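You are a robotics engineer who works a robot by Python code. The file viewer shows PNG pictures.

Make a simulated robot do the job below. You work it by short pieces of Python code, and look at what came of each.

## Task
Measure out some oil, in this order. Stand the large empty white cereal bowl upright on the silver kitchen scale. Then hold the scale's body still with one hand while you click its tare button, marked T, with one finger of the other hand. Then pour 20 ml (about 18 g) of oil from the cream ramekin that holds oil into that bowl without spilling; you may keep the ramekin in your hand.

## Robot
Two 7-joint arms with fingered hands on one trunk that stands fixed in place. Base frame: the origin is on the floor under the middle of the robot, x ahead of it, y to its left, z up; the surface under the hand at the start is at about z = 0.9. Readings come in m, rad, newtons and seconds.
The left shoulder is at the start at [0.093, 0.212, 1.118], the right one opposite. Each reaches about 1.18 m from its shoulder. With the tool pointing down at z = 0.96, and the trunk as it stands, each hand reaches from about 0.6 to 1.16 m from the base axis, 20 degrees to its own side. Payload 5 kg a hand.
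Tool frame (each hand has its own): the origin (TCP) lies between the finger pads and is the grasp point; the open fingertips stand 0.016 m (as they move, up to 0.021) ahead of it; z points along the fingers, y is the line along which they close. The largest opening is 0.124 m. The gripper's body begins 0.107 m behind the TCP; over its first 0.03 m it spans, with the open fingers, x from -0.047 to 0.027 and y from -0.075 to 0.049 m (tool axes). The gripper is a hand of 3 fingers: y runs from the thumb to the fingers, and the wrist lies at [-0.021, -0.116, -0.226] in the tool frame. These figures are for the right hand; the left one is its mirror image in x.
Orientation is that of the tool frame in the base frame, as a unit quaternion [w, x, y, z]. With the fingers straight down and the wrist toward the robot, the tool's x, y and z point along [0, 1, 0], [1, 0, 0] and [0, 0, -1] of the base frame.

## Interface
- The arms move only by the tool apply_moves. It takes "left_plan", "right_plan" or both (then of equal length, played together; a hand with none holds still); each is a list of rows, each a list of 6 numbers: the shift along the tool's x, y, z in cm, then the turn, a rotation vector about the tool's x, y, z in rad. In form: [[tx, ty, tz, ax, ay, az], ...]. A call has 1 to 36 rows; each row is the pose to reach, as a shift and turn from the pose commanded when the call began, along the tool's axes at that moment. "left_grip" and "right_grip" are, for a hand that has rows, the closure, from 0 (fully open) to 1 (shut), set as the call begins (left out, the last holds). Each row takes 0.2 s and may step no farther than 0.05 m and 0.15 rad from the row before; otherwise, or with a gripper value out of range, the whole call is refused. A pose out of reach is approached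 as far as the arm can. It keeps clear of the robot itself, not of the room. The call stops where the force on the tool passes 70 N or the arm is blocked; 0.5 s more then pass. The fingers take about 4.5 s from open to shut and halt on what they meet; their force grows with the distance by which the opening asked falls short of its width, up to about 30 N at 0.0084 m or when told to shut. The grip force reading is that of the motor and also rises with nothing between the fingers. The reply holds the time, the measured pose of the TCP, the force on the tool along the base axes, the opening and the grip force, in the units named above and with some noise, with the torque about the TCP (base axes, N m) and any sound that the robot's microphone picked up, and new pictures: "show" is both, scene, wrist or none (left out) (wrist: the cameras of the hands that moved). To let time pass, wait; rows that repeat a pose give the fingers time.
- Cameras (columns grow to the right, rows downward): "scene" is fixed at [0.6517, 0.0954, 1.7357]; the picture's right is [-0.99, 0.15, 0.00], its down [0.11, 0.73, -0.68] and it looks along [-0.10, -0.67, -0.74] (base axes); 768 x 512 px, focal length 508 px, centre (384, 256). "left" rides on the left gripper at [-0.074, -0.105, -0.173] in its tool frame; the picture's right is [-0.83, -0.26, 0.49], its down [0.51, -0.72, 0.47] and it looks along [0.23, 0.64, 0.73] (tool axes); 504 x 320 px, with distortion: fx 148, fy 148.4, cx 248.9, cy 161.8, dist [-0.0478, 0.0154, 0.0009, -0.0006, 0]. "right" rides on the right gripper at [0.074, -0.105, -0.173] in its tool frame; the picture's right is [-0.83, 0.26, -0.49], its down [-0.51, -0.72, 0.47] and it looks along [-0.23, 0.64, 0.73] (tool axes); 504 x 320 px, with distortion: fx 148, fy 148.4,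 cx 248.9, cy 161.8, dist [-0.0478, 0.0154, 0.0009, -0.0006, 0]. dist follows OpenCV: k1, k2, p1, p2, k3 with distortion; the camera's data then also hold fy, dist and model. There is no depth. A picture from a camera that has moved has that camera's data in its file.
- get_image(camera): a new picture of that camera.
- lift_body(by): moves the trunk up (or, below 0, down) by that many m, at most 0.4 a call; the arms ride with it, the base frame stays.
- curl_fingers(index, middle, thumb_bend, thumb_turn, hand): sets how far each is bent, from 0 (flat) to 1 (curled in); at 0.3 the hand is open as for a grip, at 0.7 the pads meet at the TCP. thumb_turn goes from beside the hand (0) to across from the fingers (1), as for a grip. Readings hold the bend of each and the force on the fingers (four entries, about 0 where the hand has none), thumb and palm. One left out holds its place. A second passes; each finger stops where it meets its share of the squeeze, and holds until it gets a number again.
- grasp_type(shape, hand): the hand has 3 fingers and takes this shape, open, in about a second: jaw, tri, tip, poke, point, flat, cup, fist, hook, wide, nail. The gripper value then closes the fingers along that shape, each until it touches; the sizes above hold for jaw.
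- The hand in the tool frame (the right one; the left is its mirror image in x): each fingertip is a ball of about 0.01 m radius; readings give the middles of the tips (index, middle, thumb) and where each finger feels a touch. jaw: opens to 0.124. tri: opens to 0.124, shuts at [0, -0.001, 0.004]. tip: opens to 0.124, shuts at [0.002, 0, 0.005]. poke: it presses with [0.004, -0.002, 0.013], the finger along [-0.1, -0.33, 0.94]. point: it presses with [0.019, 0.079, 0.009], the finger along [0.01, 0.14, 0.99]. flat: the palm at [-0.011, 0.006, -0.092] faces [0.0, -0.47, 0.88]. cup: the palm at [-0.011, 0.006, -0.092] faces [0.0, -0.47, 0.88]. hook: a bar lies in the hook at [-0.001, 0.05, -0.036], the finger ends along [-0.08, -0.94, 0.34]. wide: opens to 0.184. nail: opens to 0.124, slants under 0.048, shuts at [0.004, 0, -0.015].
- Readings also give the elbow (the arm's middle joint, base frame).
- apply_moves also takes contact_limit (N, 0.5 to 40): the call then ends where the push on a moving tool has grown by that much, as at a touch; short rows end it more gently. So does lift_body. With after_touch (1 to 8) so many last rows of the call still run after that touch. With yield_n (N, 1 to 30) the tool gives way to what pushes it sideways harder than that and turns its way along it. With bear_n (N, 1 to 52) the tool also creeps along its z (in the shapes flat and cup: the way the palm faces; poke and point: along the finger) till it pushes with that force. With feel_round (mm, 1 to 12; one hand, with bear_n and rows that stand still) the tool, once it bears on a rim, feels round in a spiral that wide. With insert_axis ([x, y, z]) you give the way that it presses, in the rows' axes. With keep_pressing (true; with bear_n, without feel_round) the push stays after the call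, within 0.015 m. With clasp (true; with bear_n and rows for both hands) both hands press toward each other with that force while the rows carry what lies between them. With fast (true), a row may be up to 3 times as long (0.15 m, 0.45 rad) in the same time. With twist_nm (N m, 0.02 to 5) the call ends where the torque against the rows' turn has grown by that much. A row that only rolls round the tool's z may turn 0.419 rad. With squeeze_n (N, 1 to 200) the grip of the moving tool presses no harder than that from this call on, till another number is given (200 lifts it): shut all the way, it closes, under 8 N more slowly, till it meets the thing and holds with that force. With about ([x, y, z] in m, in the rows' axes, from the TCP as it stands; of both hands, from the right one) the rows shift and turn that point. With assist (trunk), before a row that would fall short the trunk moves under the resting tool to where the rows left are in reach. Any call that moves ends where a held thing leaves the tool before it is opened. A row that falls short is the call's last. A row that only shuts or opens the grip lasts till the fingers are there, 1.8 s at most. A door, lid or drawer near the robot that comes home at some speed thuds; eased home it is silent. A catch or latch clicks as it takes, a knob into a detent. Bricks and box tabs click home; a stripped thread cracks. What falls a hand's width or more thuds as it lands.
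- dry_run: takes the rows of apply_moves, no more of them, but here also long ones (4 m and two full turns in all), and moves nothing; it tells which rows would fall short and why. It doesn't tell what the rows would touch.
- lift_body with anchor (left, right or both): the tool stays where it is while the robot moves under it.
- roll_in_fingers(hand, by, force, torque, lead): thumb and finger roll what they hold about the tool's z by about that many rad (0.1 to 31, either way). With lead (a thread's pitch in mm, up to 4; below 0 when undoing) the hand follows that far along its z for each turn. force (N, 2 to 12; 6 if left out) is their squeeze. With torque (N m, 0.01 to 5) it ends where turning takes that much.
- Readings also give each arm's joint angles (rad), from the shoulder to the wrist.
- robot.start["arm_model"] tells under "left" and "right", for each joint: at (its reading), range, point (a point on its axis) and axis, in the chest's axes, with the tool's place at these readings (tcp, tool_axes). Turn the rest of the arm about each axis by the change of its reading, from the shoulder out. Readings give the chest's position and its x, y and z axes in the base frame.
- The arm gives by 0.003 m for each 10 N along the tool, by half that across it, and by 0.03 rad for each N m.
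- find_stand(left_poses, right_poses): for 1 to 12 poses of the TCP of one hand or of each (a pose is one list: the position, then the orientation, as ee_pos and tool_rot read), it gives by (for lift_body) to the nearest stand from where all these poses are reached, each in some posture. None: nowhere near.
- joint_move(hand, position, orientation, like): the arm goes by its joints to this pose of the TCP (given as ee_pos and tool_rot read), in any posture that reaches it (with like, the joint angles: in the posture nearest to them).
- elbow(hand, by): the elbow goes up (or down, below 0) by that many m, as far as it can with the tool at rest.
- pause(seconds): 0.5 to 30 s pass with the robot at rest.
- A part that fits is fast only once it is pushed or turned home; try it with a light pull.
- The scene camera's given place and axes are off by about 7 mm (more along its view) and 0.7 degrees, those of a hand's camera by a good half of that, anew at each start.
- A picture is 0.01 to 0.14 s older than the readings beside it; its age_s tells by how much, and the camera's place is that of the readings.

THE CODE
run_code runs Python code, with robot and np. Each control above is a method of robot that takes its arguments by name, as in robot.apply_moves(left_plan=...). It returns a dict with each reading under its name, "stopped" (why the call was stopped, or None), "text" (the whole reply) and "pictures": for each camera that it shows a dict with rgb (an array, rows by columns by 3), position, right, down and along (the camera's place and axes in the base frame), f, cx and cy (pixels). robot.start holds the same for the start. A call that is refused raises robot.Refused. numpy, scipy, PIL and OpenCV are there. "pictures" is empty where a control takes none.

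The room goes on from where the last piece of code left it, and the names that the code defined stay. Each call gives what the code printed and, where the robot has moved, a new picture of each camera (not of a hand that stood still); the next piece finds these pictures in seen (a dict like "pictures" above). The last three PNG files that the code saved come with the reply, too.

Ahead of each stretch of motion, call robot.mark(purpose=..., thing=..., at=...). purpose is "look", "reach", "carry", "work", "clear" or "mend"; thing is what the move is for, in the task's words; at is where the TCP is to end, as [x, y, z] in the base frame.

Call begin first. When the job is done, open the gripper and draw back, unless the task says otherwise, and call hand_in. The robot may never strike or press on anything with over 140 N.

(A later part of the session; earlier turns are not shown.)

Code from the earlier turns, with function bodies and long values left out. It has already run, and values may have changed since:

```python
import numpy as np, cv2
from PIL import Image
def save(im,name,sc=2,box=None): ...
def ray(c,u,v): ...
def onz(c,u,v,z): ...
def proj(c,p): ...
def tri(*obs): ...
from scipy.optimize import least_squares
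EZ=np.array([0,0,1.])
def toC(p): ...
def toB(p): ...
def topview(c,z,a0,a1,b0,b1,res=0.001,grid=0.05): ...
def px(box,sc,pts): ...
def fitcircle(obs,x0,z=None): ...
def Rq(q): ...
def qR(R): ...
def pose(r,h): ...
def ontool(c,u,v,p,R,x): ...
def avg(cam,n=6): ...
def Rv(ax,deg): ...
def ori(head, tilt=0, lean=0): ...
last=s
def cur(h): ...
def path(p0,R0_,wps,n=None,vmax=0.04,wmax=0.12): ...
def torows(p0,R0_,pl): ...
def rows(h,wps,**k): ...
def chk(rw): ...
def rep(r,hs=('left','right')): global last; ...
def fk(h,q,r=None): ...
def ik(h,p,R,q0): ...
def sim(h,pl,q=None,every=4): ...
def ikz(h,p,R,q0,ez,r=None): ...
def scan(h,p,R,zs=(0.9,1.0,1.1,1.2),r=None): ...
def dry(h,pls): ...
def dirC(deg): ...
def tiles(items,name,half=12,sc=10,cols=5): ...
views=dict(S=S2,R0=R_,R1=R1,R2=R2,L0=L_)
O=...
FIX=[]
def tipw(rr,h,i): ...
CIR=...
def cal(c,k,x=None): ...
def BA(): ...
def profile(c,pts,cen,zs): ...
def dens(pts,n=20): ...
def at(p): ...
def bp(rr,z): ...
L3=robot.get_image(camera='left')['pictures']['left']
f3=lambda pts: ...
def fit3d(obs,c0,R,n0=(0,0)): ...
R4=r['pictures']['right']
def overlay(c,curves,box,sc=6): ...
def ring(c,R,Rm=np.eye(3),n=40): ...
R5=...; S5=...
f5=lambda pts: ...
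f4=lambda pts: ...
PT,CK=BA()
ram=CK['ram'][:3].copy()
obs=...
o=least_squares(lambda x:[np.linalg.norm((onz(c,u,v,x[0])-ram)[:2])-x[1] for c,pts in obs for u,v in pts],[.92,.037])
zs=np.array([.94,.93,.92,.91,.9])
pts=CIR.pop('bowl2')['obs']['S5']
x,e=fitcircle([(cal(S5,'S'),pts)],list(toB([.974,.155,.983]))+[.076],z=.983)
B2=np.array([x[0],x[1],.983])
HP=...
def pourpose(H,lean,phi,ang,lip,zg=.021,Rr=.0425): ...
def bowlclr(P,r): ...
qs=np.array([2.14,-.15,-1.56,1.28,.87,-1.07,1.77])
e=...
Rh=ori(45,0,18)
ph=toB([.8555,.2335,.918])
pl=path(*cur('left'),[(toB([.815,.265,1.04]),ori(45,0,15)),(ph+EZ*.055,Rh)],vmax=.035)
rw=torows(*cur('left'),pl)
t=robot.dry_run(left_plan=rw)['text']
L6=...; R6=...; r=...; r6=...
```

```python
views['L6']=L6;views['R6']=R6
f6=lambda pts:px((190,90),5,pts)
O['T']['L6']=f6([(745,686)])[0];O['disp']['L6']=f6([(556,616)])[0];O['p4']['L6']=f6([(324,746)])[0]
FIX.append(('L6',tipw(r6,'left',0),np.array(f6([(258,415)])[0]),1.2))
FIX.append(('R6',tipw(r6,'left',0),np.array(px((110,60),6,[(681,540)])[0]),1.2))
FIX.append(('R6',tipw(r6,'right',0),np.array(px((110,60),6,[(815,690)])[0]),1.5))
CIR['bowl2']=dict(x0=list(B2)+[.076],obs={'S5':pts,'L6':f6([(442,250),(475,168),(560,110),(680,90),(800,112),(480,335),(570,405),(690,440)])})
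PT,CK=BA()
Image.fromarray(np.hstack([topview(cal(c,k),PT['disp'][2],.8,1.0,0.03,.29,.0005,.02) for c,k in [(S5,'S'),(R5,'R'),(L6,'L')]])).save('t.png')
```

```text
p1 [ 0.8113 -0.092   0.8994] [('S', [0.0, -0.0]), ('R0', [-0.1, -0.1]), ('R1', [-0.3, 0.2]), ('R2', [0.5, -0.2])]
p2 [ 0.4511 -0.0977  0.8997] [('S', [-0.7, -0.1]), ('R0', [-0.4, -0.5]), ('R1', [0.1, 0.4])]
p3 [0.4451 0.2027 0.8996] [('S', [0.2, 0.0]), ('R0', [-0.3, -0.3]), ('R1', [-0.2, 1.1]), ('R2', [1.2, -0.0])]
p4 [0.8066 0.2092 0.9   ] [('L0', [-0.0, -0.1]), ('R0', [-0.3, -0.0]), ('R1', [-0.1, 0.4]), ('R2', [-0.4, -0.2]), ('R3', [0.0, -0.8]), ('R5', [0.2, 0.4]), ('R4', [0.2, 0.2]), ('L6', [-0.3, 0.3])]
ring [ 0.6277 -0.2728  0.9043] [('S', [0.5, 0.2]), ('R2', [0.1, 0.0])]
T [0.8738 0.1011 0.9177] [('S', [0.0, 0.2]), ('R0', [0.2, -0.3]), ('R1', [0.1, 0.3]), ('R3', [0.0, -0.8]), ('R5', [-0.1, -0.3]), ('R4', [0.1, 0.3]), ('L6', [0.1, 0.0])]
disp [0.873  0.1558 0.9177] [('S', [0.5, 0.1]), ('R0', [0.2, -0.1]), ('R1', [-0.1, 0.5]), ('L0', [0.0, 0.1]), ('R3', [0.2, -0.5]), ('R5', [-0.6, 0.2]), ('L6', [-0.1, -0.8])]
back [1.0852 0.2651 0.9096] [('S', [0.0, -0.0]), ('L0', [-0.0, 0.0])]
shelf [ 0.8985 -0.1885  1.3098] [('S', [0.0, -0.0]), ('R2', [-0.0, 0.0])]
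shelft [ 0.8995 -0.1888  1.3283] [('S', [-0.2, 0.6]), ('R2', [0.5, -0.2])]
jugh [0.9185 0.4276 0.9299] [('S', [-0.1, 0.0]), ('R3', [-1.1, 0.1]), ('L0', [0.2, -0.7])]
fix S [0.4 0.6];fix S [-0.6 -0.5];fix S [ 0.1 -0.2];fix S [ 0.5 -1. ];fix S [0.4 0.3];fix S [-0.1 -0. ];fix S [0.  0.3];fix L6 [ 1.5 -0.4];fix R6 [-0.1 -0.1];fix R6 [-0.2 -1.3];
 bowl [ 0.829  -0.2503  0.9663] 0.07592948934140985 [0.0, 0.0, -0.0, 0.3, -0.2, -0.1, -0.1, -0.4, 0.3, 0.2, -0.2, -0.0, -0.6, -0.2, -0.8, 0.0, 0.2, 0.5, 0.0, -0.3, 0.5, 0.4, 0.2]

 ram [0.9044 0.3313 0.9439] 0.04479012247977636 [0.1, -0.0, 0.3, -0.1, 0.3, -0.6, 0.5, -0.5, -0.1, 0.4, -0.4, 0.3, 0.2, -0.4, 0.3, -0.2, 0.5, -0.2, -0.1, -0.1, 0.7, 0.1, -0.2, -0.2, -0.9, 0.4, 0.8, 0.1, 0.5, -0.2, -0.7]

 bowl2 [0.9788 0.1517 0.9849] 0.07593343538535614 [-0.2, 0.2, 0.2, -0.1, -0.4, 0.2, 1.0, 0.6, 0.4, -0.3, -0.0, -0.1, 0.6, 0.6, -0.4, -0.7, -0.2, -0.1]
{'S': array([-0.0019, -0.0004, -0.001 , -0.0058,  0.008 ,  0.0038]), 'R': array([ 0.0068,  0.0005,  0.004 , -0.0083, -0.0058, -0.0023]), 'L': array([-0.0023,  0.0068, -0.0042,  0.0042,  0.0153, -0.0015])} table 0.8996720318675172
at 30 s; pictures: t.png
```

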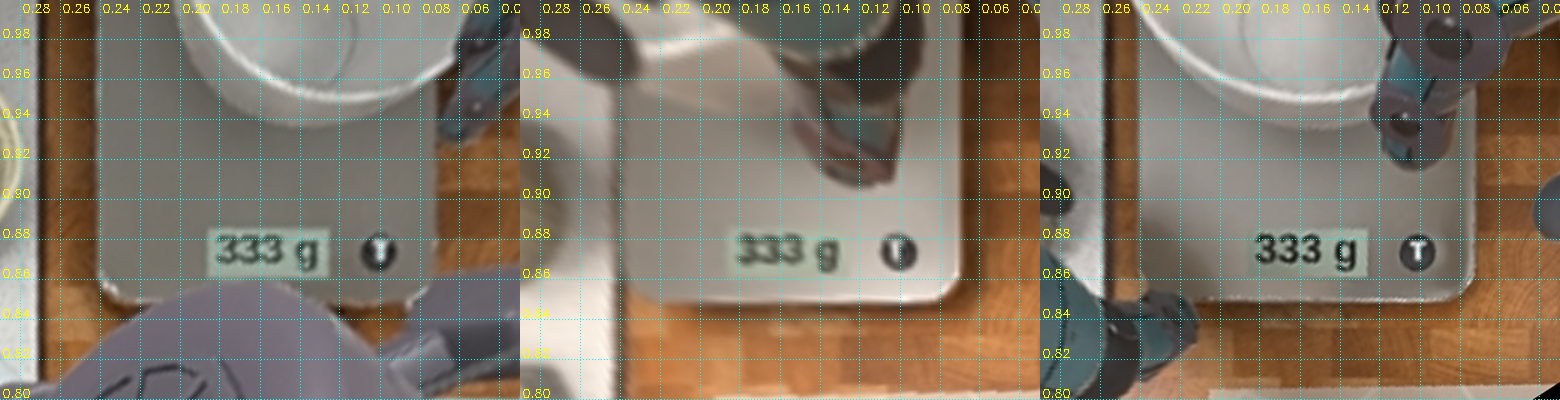

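```python
B2=CK['bowl2'][:3].copy();ram=CK['ram'][:3].copy();Tb=PT['T'].copy()
ph=toB([.8572,.2333,.9172]);Rh=ori(45,1.5,18)
robot.mark(purpose='reach',thing="silver kitchen scale's body",at=at(ph))
rw=rows('left',[(ph+EZ*.025,Rh),(ph,Rh)],n=10)
r=robot.apply_moves(left_plan=rw,contact_limit=3,show='wrist');rep(r,['left'])
print([toC(tipw(last,'left',i)) for i in (0,2)])
La=r['pictures']['left'];save(La['rgb'],'l0.png',4,(190,90,480,320))
if r['stopped'] is None and max(r['left_finger forces'])<.5:
    robot.mark(purpose='work',thing="silver kitchen scale's body",at=at(ph))
    r=robot.apply_moves(left_plan=[[0]*6],left_grip=1.0,squeeze_n=4,show='wrist');rep(r,['left'])
    print([toC(tipw(last,'left',i)) for i in (0,2)])
    Lb=r['pictures']['left'];save(Lb['rgb'],'l.png',4,(190,90,480,320))
save(robot.get_image(camera='right')['pictures']['right']['rgb'],'r.png',6,(130,90,300,260))
```

```text
t 33.2 stopped None
left C [0.8588 0.2336 0.9187] F [0.5, -0.2, 0.0] Tq [0.07, 0.04, -0.01] w 0.0486 gf 0.0 ff [0.1, 0.1, 0.1, 0.1, 0.5, 0.0] 
  tips [[-0.0006, 0.0339, 0.0048], [0.0127, -0.0036, -0.0573], [0.0001, -0.0351, 0.0025]] q [2.211, -0.197, -1.609, 1.237, 0.942, -1.206, 1.674] elbowC [0.3324 0.4482 1.1336]
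{'left_touch': [None, None, [0.0086, -0.0375, 0.0153]], "left joints allow a turn about the tool's z of": [2.269, -0.698]}
[array([0.8844, 0.2561, 0.9154]), array([0.8344, 0.2084, 0.9152])]
at 33 s; pictures: scene, left, l0.png, r.png
```

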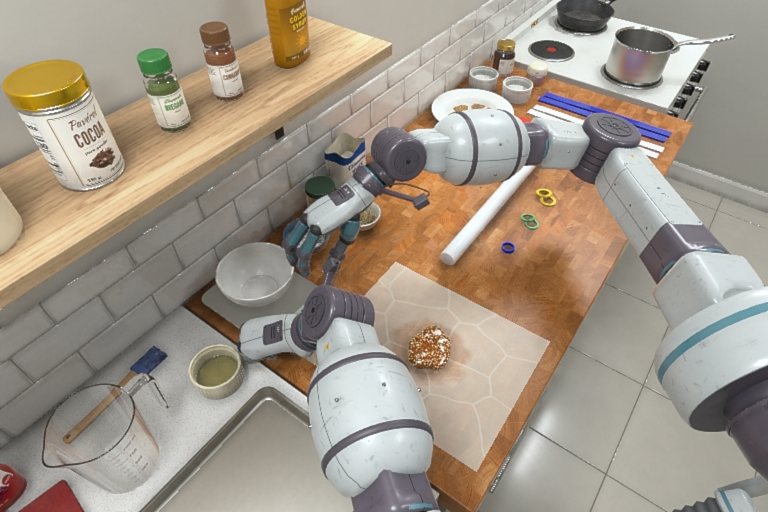

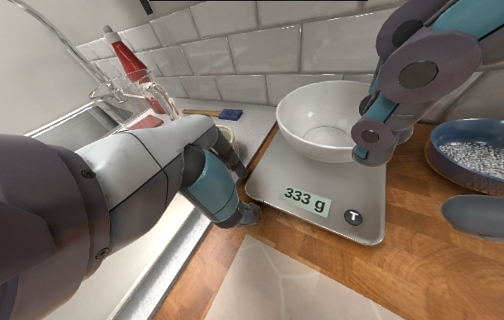

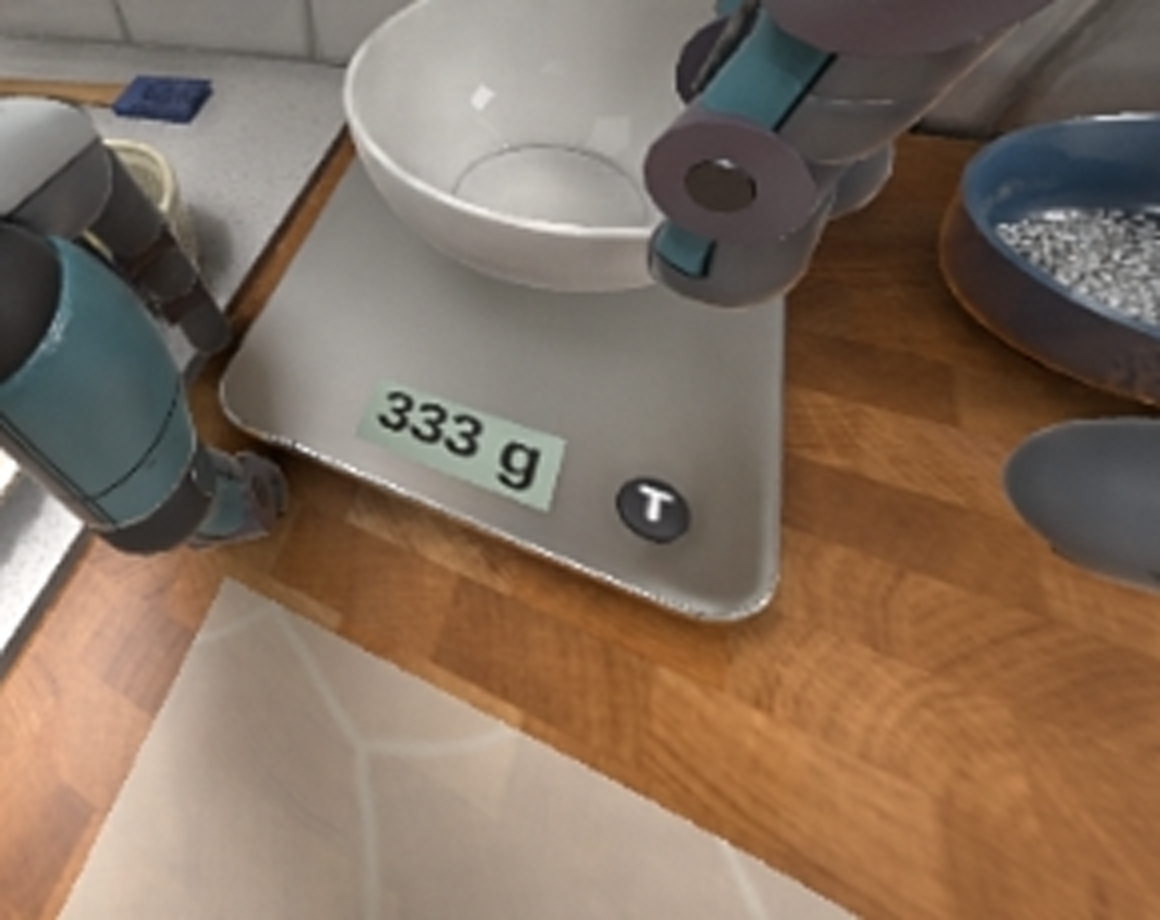

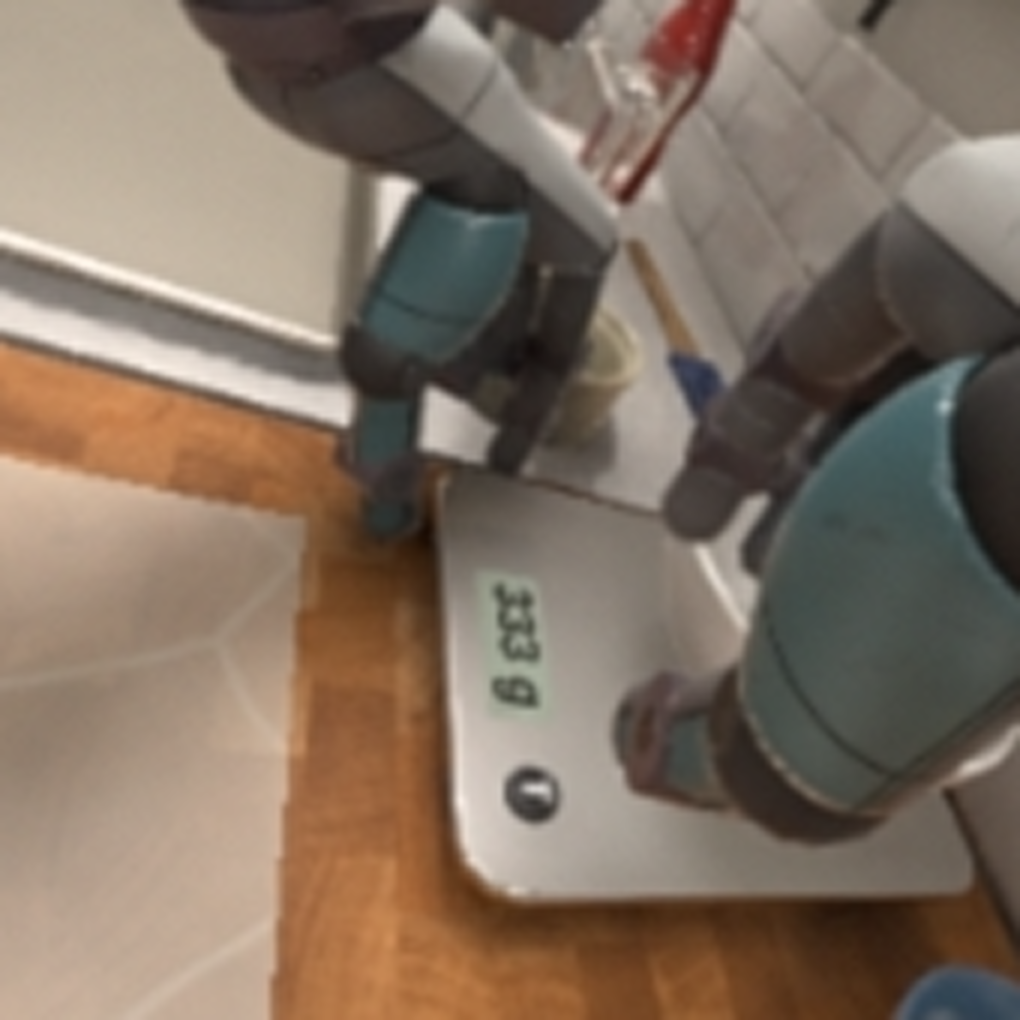

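```python
p,Rr=cur('left')
robot.mark(purpose='work',thing="silver kitchen scale's body",at=at(p+EZ*.001))
r=robot.apply_moves(left_plan=torows(p,Rr,[(p+EZ*.001,Rr)]*6),left_grip=1.0,squeeze_n=4,show='wrist');rep(r,['left'])
print([toC(tipw(last,'left',i)) for i in (0,2)])
Lb=r['pictures']['left'];save(Lb['rgb'],'l.png',4,(190,90,480,320))
save(robot.get_image(camera='right')['pictures']['right']['rgb'],'r.png',6,(130,90,300,260))
```

```text
t 34.8 stopped None
left C [0.8579 0.2351 0.9174] F [0.4, 1.6, -0.3] Tq [0.03, -0.04, -0.01] w 0.0296 gf 2.9 ff [2.0, 0.0, 0.0, 0.1, 1.6, 0.0] 
  tips [[-0.0028, 0.0234, 0.0052], [0.0134, -0.0041, -0.0576], [0.0016, -0.0263, 0.003]] q [2.211, -0.199, -1.609, 1.234, 0.942, -1.208, 1.67] elbowC [0.3355 0.4492 1.1339]
{'left_mean force': [0.01, 0.49, 0.11], 'left_touch': [[-0.007, 0.0159, 0.0061], None, [-0.0062, -0.0194, 0.0059]], 'right_mean force': [-0.03, 0.16, 0.15], "left joints allow a turn about the tool's z of": [2.094, -0.698]}
[array([0.8776, 0.2487, 0.9141]), array([0.839 , 0.217 , 0.9132])]
at 35 s; pictures: scene, left, l.png, r.png
```

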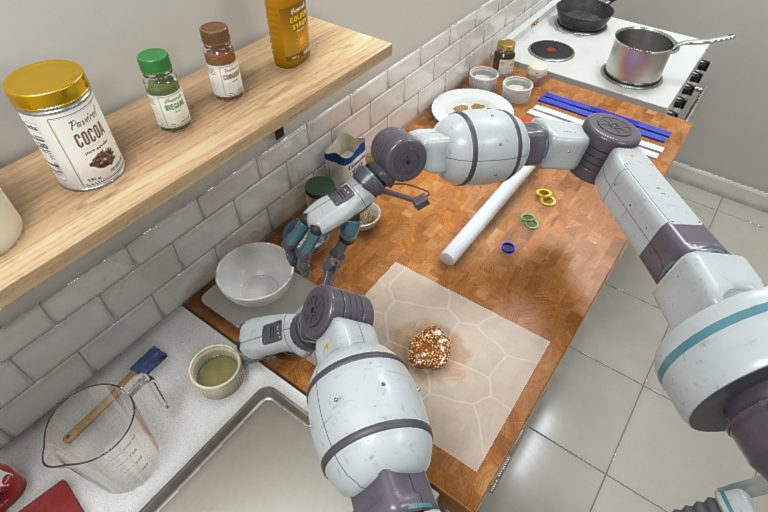

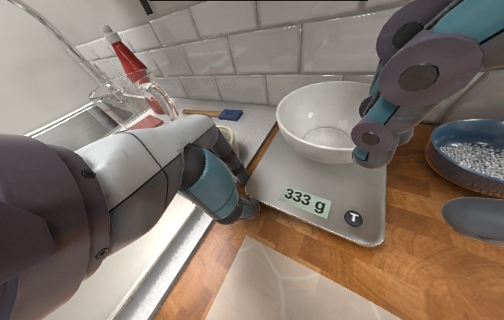

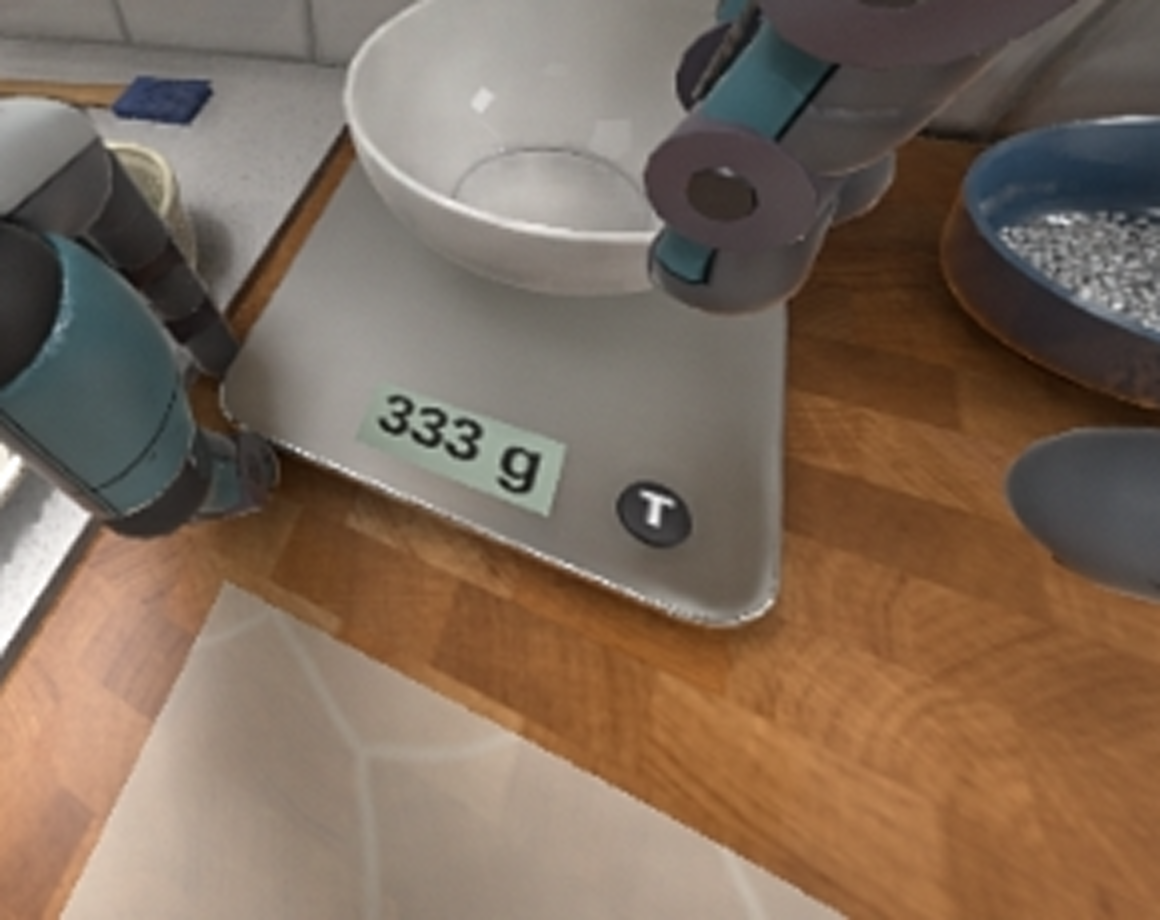

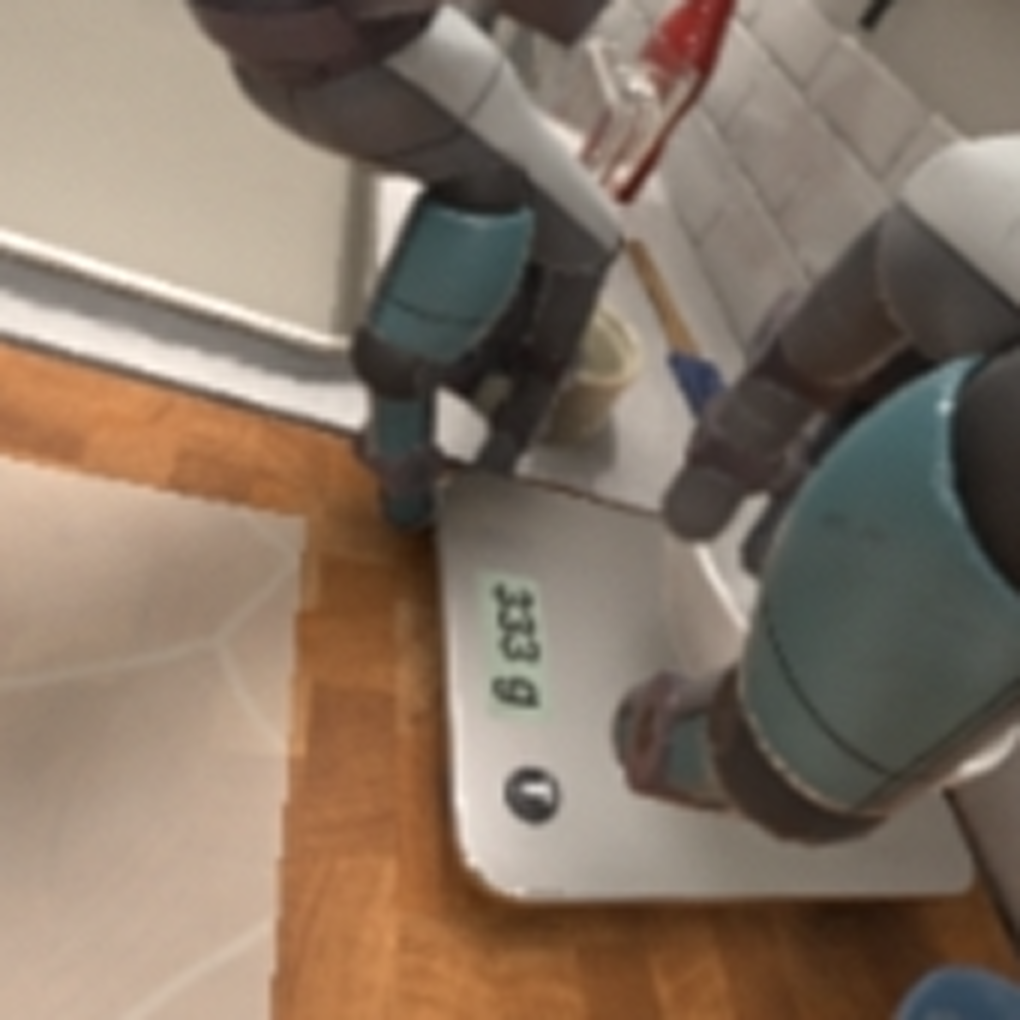

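```python
Rk=ori(68,22);pk=np.array([.004,-.002,.013])
robot.mark(purpose='reach',thing='tare button, marked T',at=at(Tb-Rk@pk))
r=robot.grasp_type(shape='poke',hand='right');rep(r)
ti=np.array(r['right_fingertips'][0]);print(toC(Rk@(pk-ti)))
tg=Tb+EZ*.022-Rk@ti
r=robot.apply_moves(right_plan=rows('right',[(tg,Rk)],n=7),show='both');rep(r)
print(toC(tipw(last,'right',0)),toC(Tb))
Lc=robot.get_image(camera='left')['pictures']['left'];save(Lc['rgb'],'l.png',4,(190,60,480,290))
save(r['pictures']['right']['rgb'],'r.png',6,(150,90,320,260))
```

```text
t 36.4 stopped None
left C [0.8575 0.2353 0.9175] F [-0.4, 1.9, -0.4] Tq [0.03, 0.02, 0.02] w 0.0285 gf 2.8 ff [1.8, 0.0, 0.0, 0.0, 2.0, 0.0] 
  tips [[-0.0028, 0.0234, 0.0052], [0.0131, -0.0038, -0.0637], [0.002, -0.0254, 0.003]] q [2.211, -0.199, -1.607, 1.236, 0.944, -1.208, 1.67] elbowC [0.3355 0.4492 1.1339]
right C [0.8663 0.0905 1.0196] F [-0.3, -0.1, -0.1] Tq [0.02, 0.0, 0.0] w 0.0 gf 0.1 ff [0.0, 0.0, 0.0, 0.0, 0.0, 0.0] 
  tips [[0.0042, 0.0064, 0.0056], [-0.0128, -0.0037, -0.0549], [0.0184, 0.0006, -0.0427]] q [-0.784, 1.457, 1.55, 1.871, 1.871, -0.733, -0.309] elbowC [ 0.5425 -0.4359  1.1131]
{'left_touch': [[-0.0069, 0.0161, 0.0062], None, [-0.0054, -0.0193, 0.0065]]}
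[-0.0017 -0.0047 -0.01  ]
t 38.2 stopped None
left C [0.8575 0.2358 0.918 ] F [-1.0, 3.6, -0.2] Tq [-0.01, -0.02, -0.01] w 0.0241 gf 3.8 ff [2.7, 0.1, 0.0, 0.0, 3.7, 0.1] 
  tips [[-0.0013, 0.0213, 0.0054], [0.0134, -0.0042, -0.0669], [0.0, -0.0249, 0.0038]] q [2.211, -0.197, -1.607, 1.236, 0.942, -1.208, 1.67] elbowC [0.3355 0.4492 1.1339]
right C [0.8753 0.0917 0.9405] F [-0.1, -0.5, 0.4] Tq [0.05, 0.02, 0.0] w 0.0 gf 0.0 ff [0.1, 0.1, 0.0, 0.0, 0.0, 0.1] 
  tips [[0.0045, 0.0005, 0.0042], [-0.0134, -0.0048, -0.0561], [0.0074, -0.0041, -0.0507]] q [-0.813, 1.456, 1.405, 1.861, 1.908, -0.574, -0.417] elbowC [ 0.5388 -0.4366  1.1102]
{'left_touch': [[-0.0069, 0.0157, 0.0072], None, [-0.0057, -0.0181, 0.0056]], "right joints allow a turn about the tool's z of": [2.094, -2.793]}
[0.8719 0.0953 0.9368] [0.8738 0.1011 0.9177]
at 38 s; pictures: scene, right, left, l.png, r.png
```

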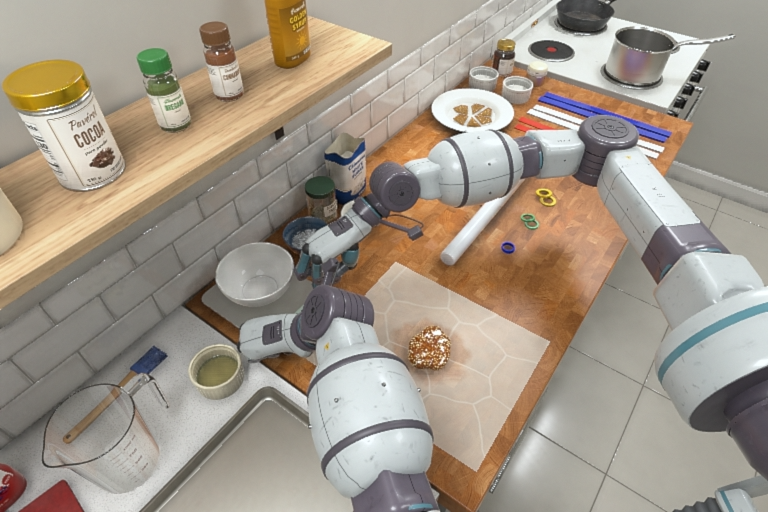

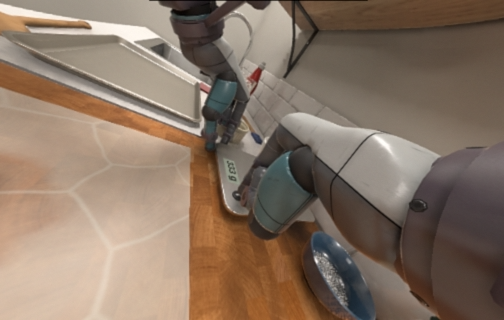

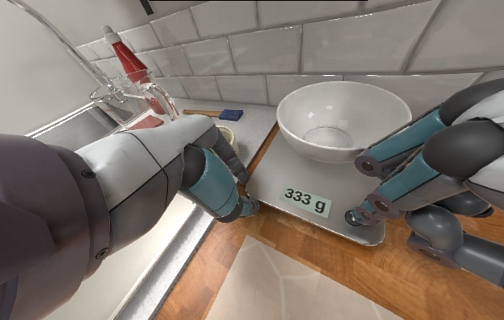

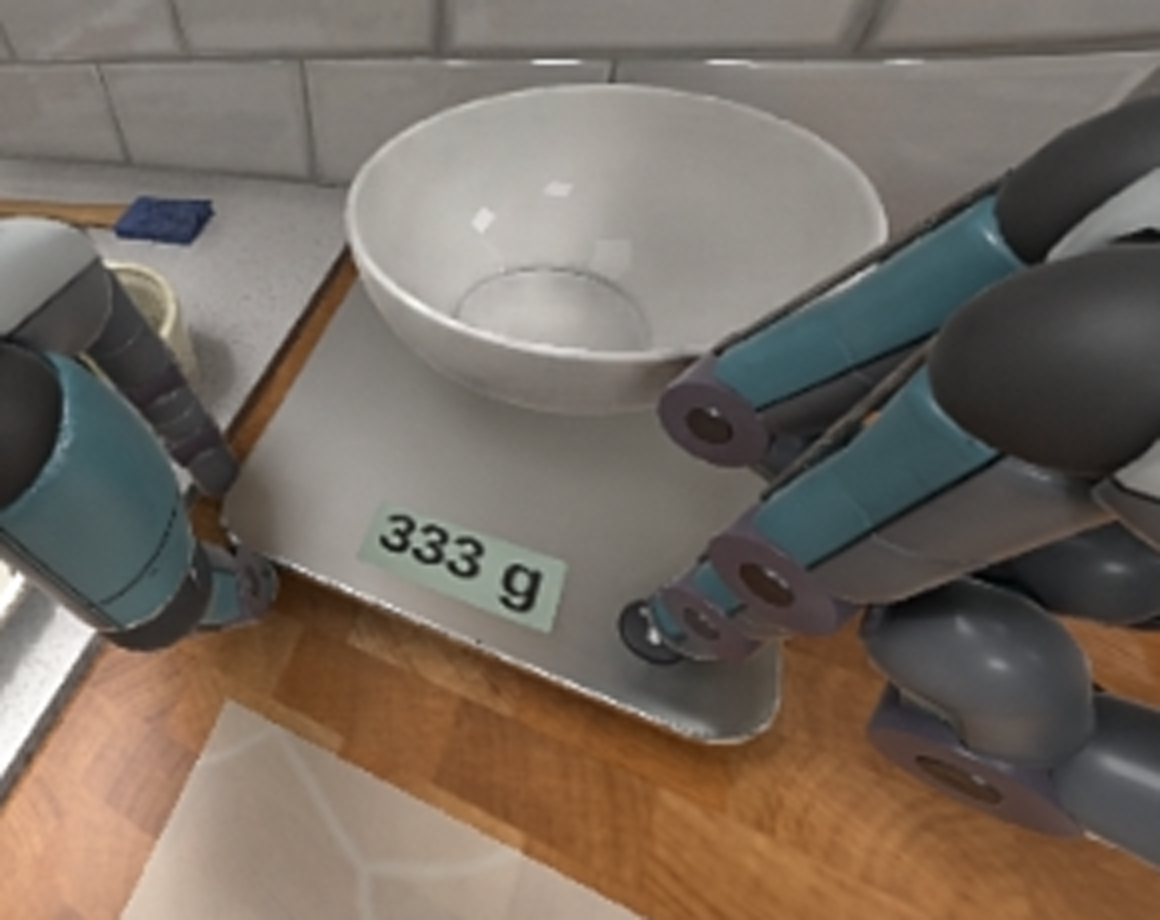

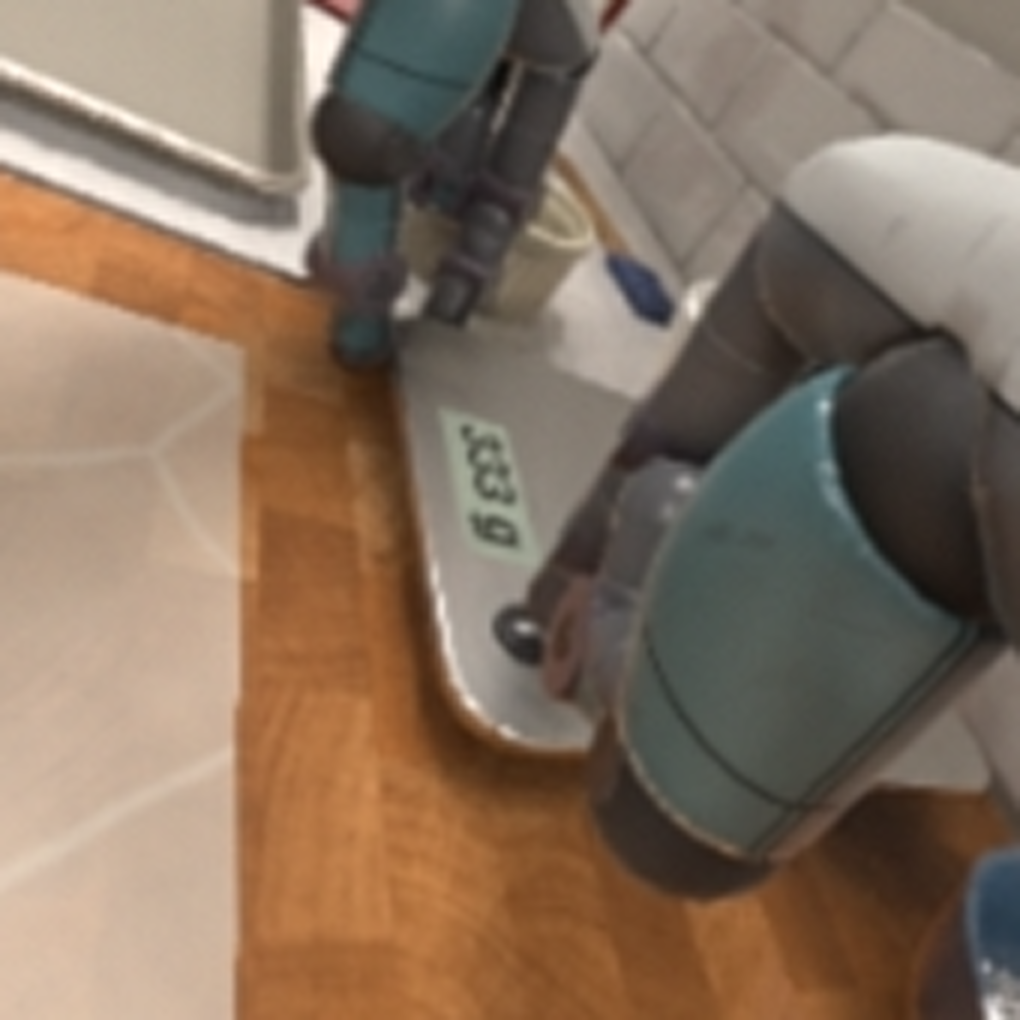

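```python
Ld=avg('left',3);Rd=avg('right',3)
Image.fromarray(np.vstack([np.hstack([topview(cal(c,k),PT['disp'][2],.79,.93,0.05,.28,.0003,.02) for c,k in row]) for row in [[(La,'L'),(Ld,'L')],[(R6,'R'),(Rd,'R')]]])).save('t.png')
```

```text
at 38 s; pictures: t.png
```

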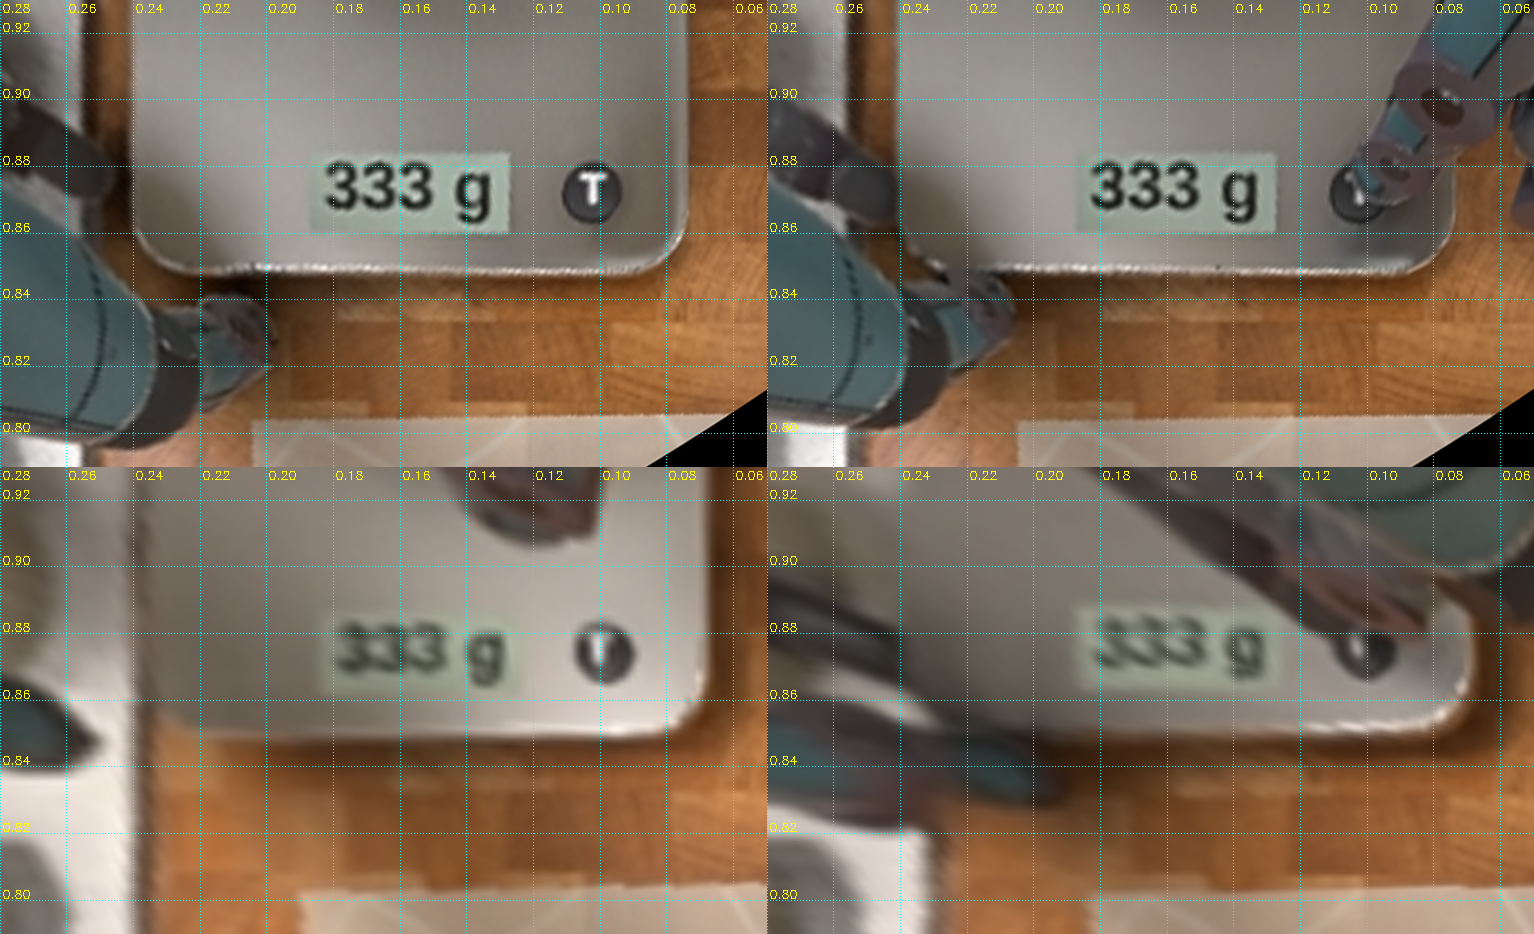

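```python
p,Rr=cur('right');ti=np.array([.0044,.0003,.0042])
Tb=toB([.8738,.1015,.9177])
robot.mark(purpose='work',thing='tare button, marked T',at=at(Tb+EZ*.008-Rr@ti))
hs=[.017,.0145,.0125,.011,.0095,.008,.0065,.005,.0035,.002,.0005]
pl=[(Tb+EZ*h-Rr@ti,Rr) for h in hs+[.008,.018,.028]]
r=robot.apply_moves(right_plan=torows(p,Rr,pl),contact_limit=6,after_touch=3,show='both');rep(r)
print(r['text'][-600:])
Lc=robot.get_image(camera='left')['pictures']['left'];save(Lc['rgb'],'l.png',4,(190,60,480,290))
```

```text
t 41.9 stopped None
left C [0.8572 0.2361 0.9182] F [-0.4, 2.8, -1.2] Tq [0.03, -0.02, -0.01] w 0.0233 gf 3.6 ff [3.4, 0.1, 0.1, 0.0, 4.4, 0.1] 
  tips [[-0.0013, 0.0213, 0.0054], [0.0134, -0.0042, -0.0669], [0.0003, -0.0236, 0.0035]] q [2.211, -0.197, -1.607, 1.237, 0.942, -1.208, 1.67] elbowC [0.3325 0.453  1.135 ]
right C [0.877  0.098  0.9567] F [0.3, -0.3, -0.4] Tq [-0.01, 0.05, 0.04] w 0.0 gf 0.1 ff [0.1, 0.0, 0.0, 0.0, 0.0, 0.0] 
  tips [[0.0054, 0.0012, 0.0043], [-0.0134, -0.0048, -0.0561], [0.0079, -0.0049, -0.0501]] q [-0.775, 1.468, 1.405, 1.855, 1.887, -0.606, -0.386] elbowC [ 0.5466 -0.4305  1.1119]
{'left_touch': [[-0.0063, 0.0154, 0.0075], None, [-0.0063, -0.0177, 0.006]], "right joints allow a turn about the tool's z of": [2.967, -2.793], 'a touch in row 10; it went on from row 12': '', 'heard': 'click'}
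poke
right_bend: [0.71, 0.93, 1.0, 1.0]
right_finger forces: [0.1, 0.0, 0.0, 0.0, 0.0, 0.0]
right_fingertips: [[0.0054, 0.0012, 0.0043], [-0.0134, -0.0048, -0.0561], [0.0079, -0.0049, -0.0501]]
right_joint angles: [-0.775, 1.468, 1.405, 1.855, 1.887, -0.606, -0.386]
right_elbow: [0.0821, -0.6909, 1.1119]
right joints allow a turn about the tool's z of: [2.967, -2.793]
a touch in row 10; it went on from row 12
trunk travel left (down, up): [-0.309, 0.255]
chest position: [0.0756, 0.0005, 1.1294]
chest axes: [[0.8236, -0.0002, -0.5671], [0.0, 1.0, -0.0004], [0.5671, 0.0003, 0.8236]]
heard: click
at 42 s; pictures: scene, right, l.png
```

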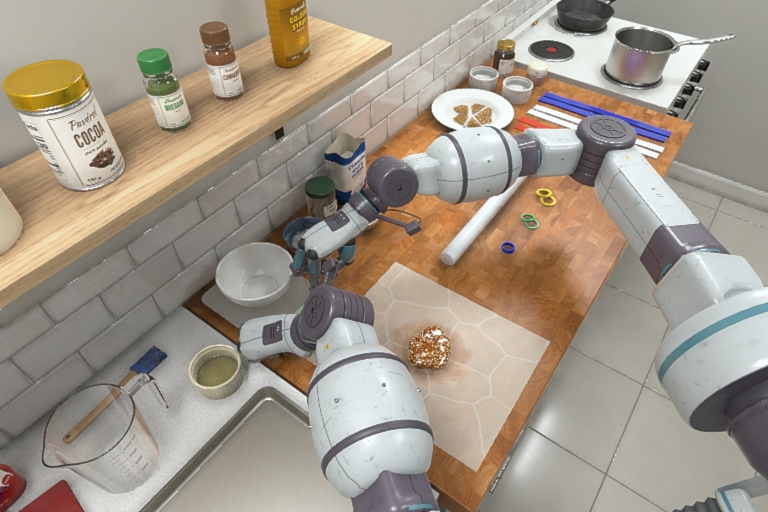

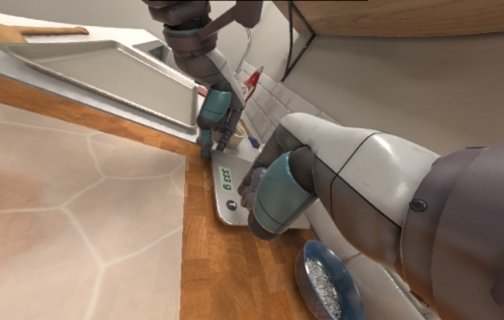

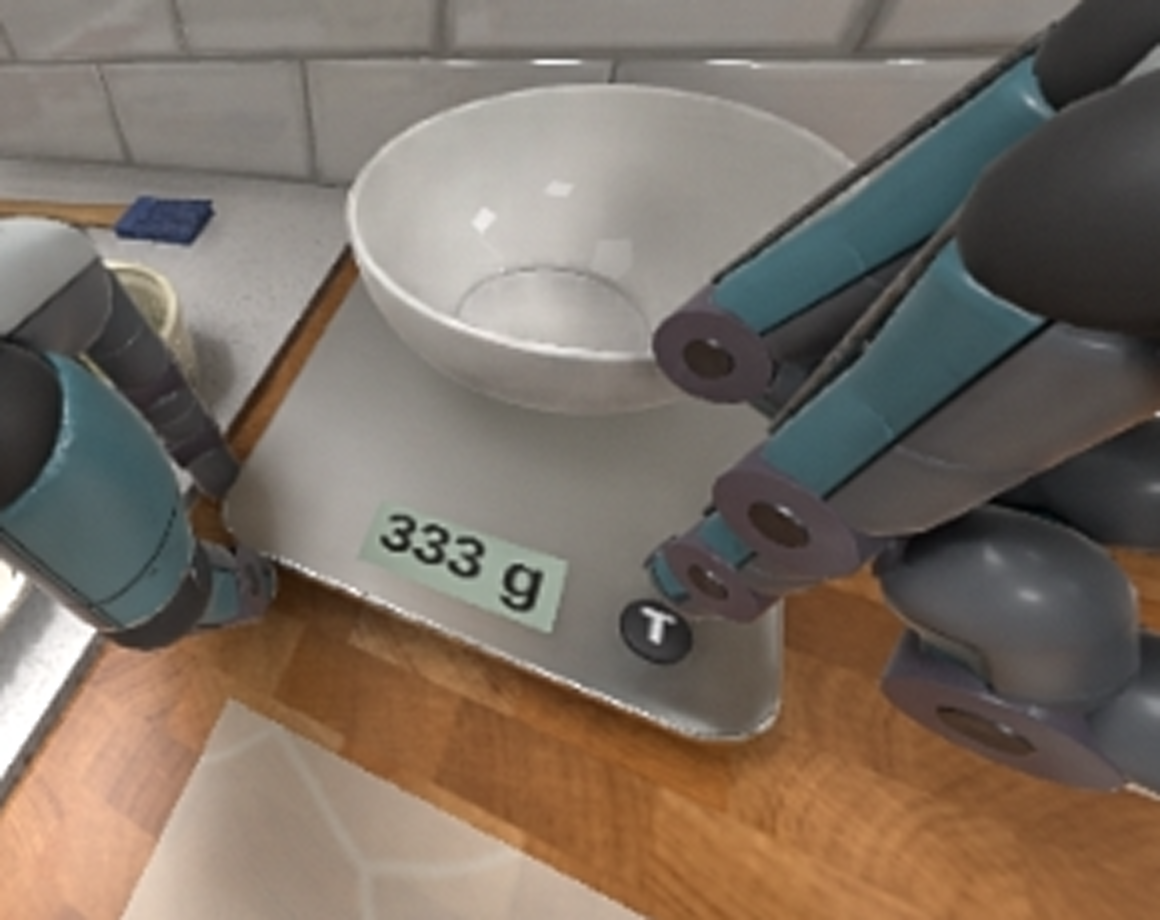

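```python
r=robot.pause(seconds=1.5);rep(r)
Lc=robot.get_image(camera='left')['pictures']['left'];save(Lc['rgb'],'l.png',3,(190,60,480,290))
```

```text
t 43.4 stopped None
left C [0.8573 0.236  0.9181] F [-1.2, 3.7, 0.2] Tq [0.03, -0.01, -0.03] w 0.0233 gf 3.6 ff [3.5, 0.1, 0.1, 0.0, 4.4, 0.1] 
  tips [[-0.0013, 0.0213, 0.0054], [0.0134, -0.0042, -0.0669], [0.0003, -0.0236, 0.0035]] q [2.211, -0.197, -1.607, 1.237, 0.942, -1.208, 1.67] elbowC [0.3325 0.453  1.135 ]
right C [0.877  0.0982 0.9563] F [0.3, -0.2, -0.5] Tq [0.05, 0.01, 0.01] w 0.0 gf 0.0 ff [0.0, 0.1, 0.1, 0.0, 0.0, 0.1] 
  tips [[0.0054, 0.0012, 0.0043], [-0.0134, -0.0048, -0.0561], [0.0079, -0.0049, -0.0501]] q [-0.777, 1.468, 1.405, 1.855, 1.888, -0.604, -0.386] elbowC [ 0.5466 -0.4305  1.1119]
{'left_mean force': [-0.94, 3.78, 0.44], 'left_touch': [[-0.0076, 0.0148, 0.0076], None, [-0.0056, -0.0179, 0.0058]], 'right_mean force': [-0.07, -0.13, 0.03]}
at 43 s; pictures: scene, l.png
```

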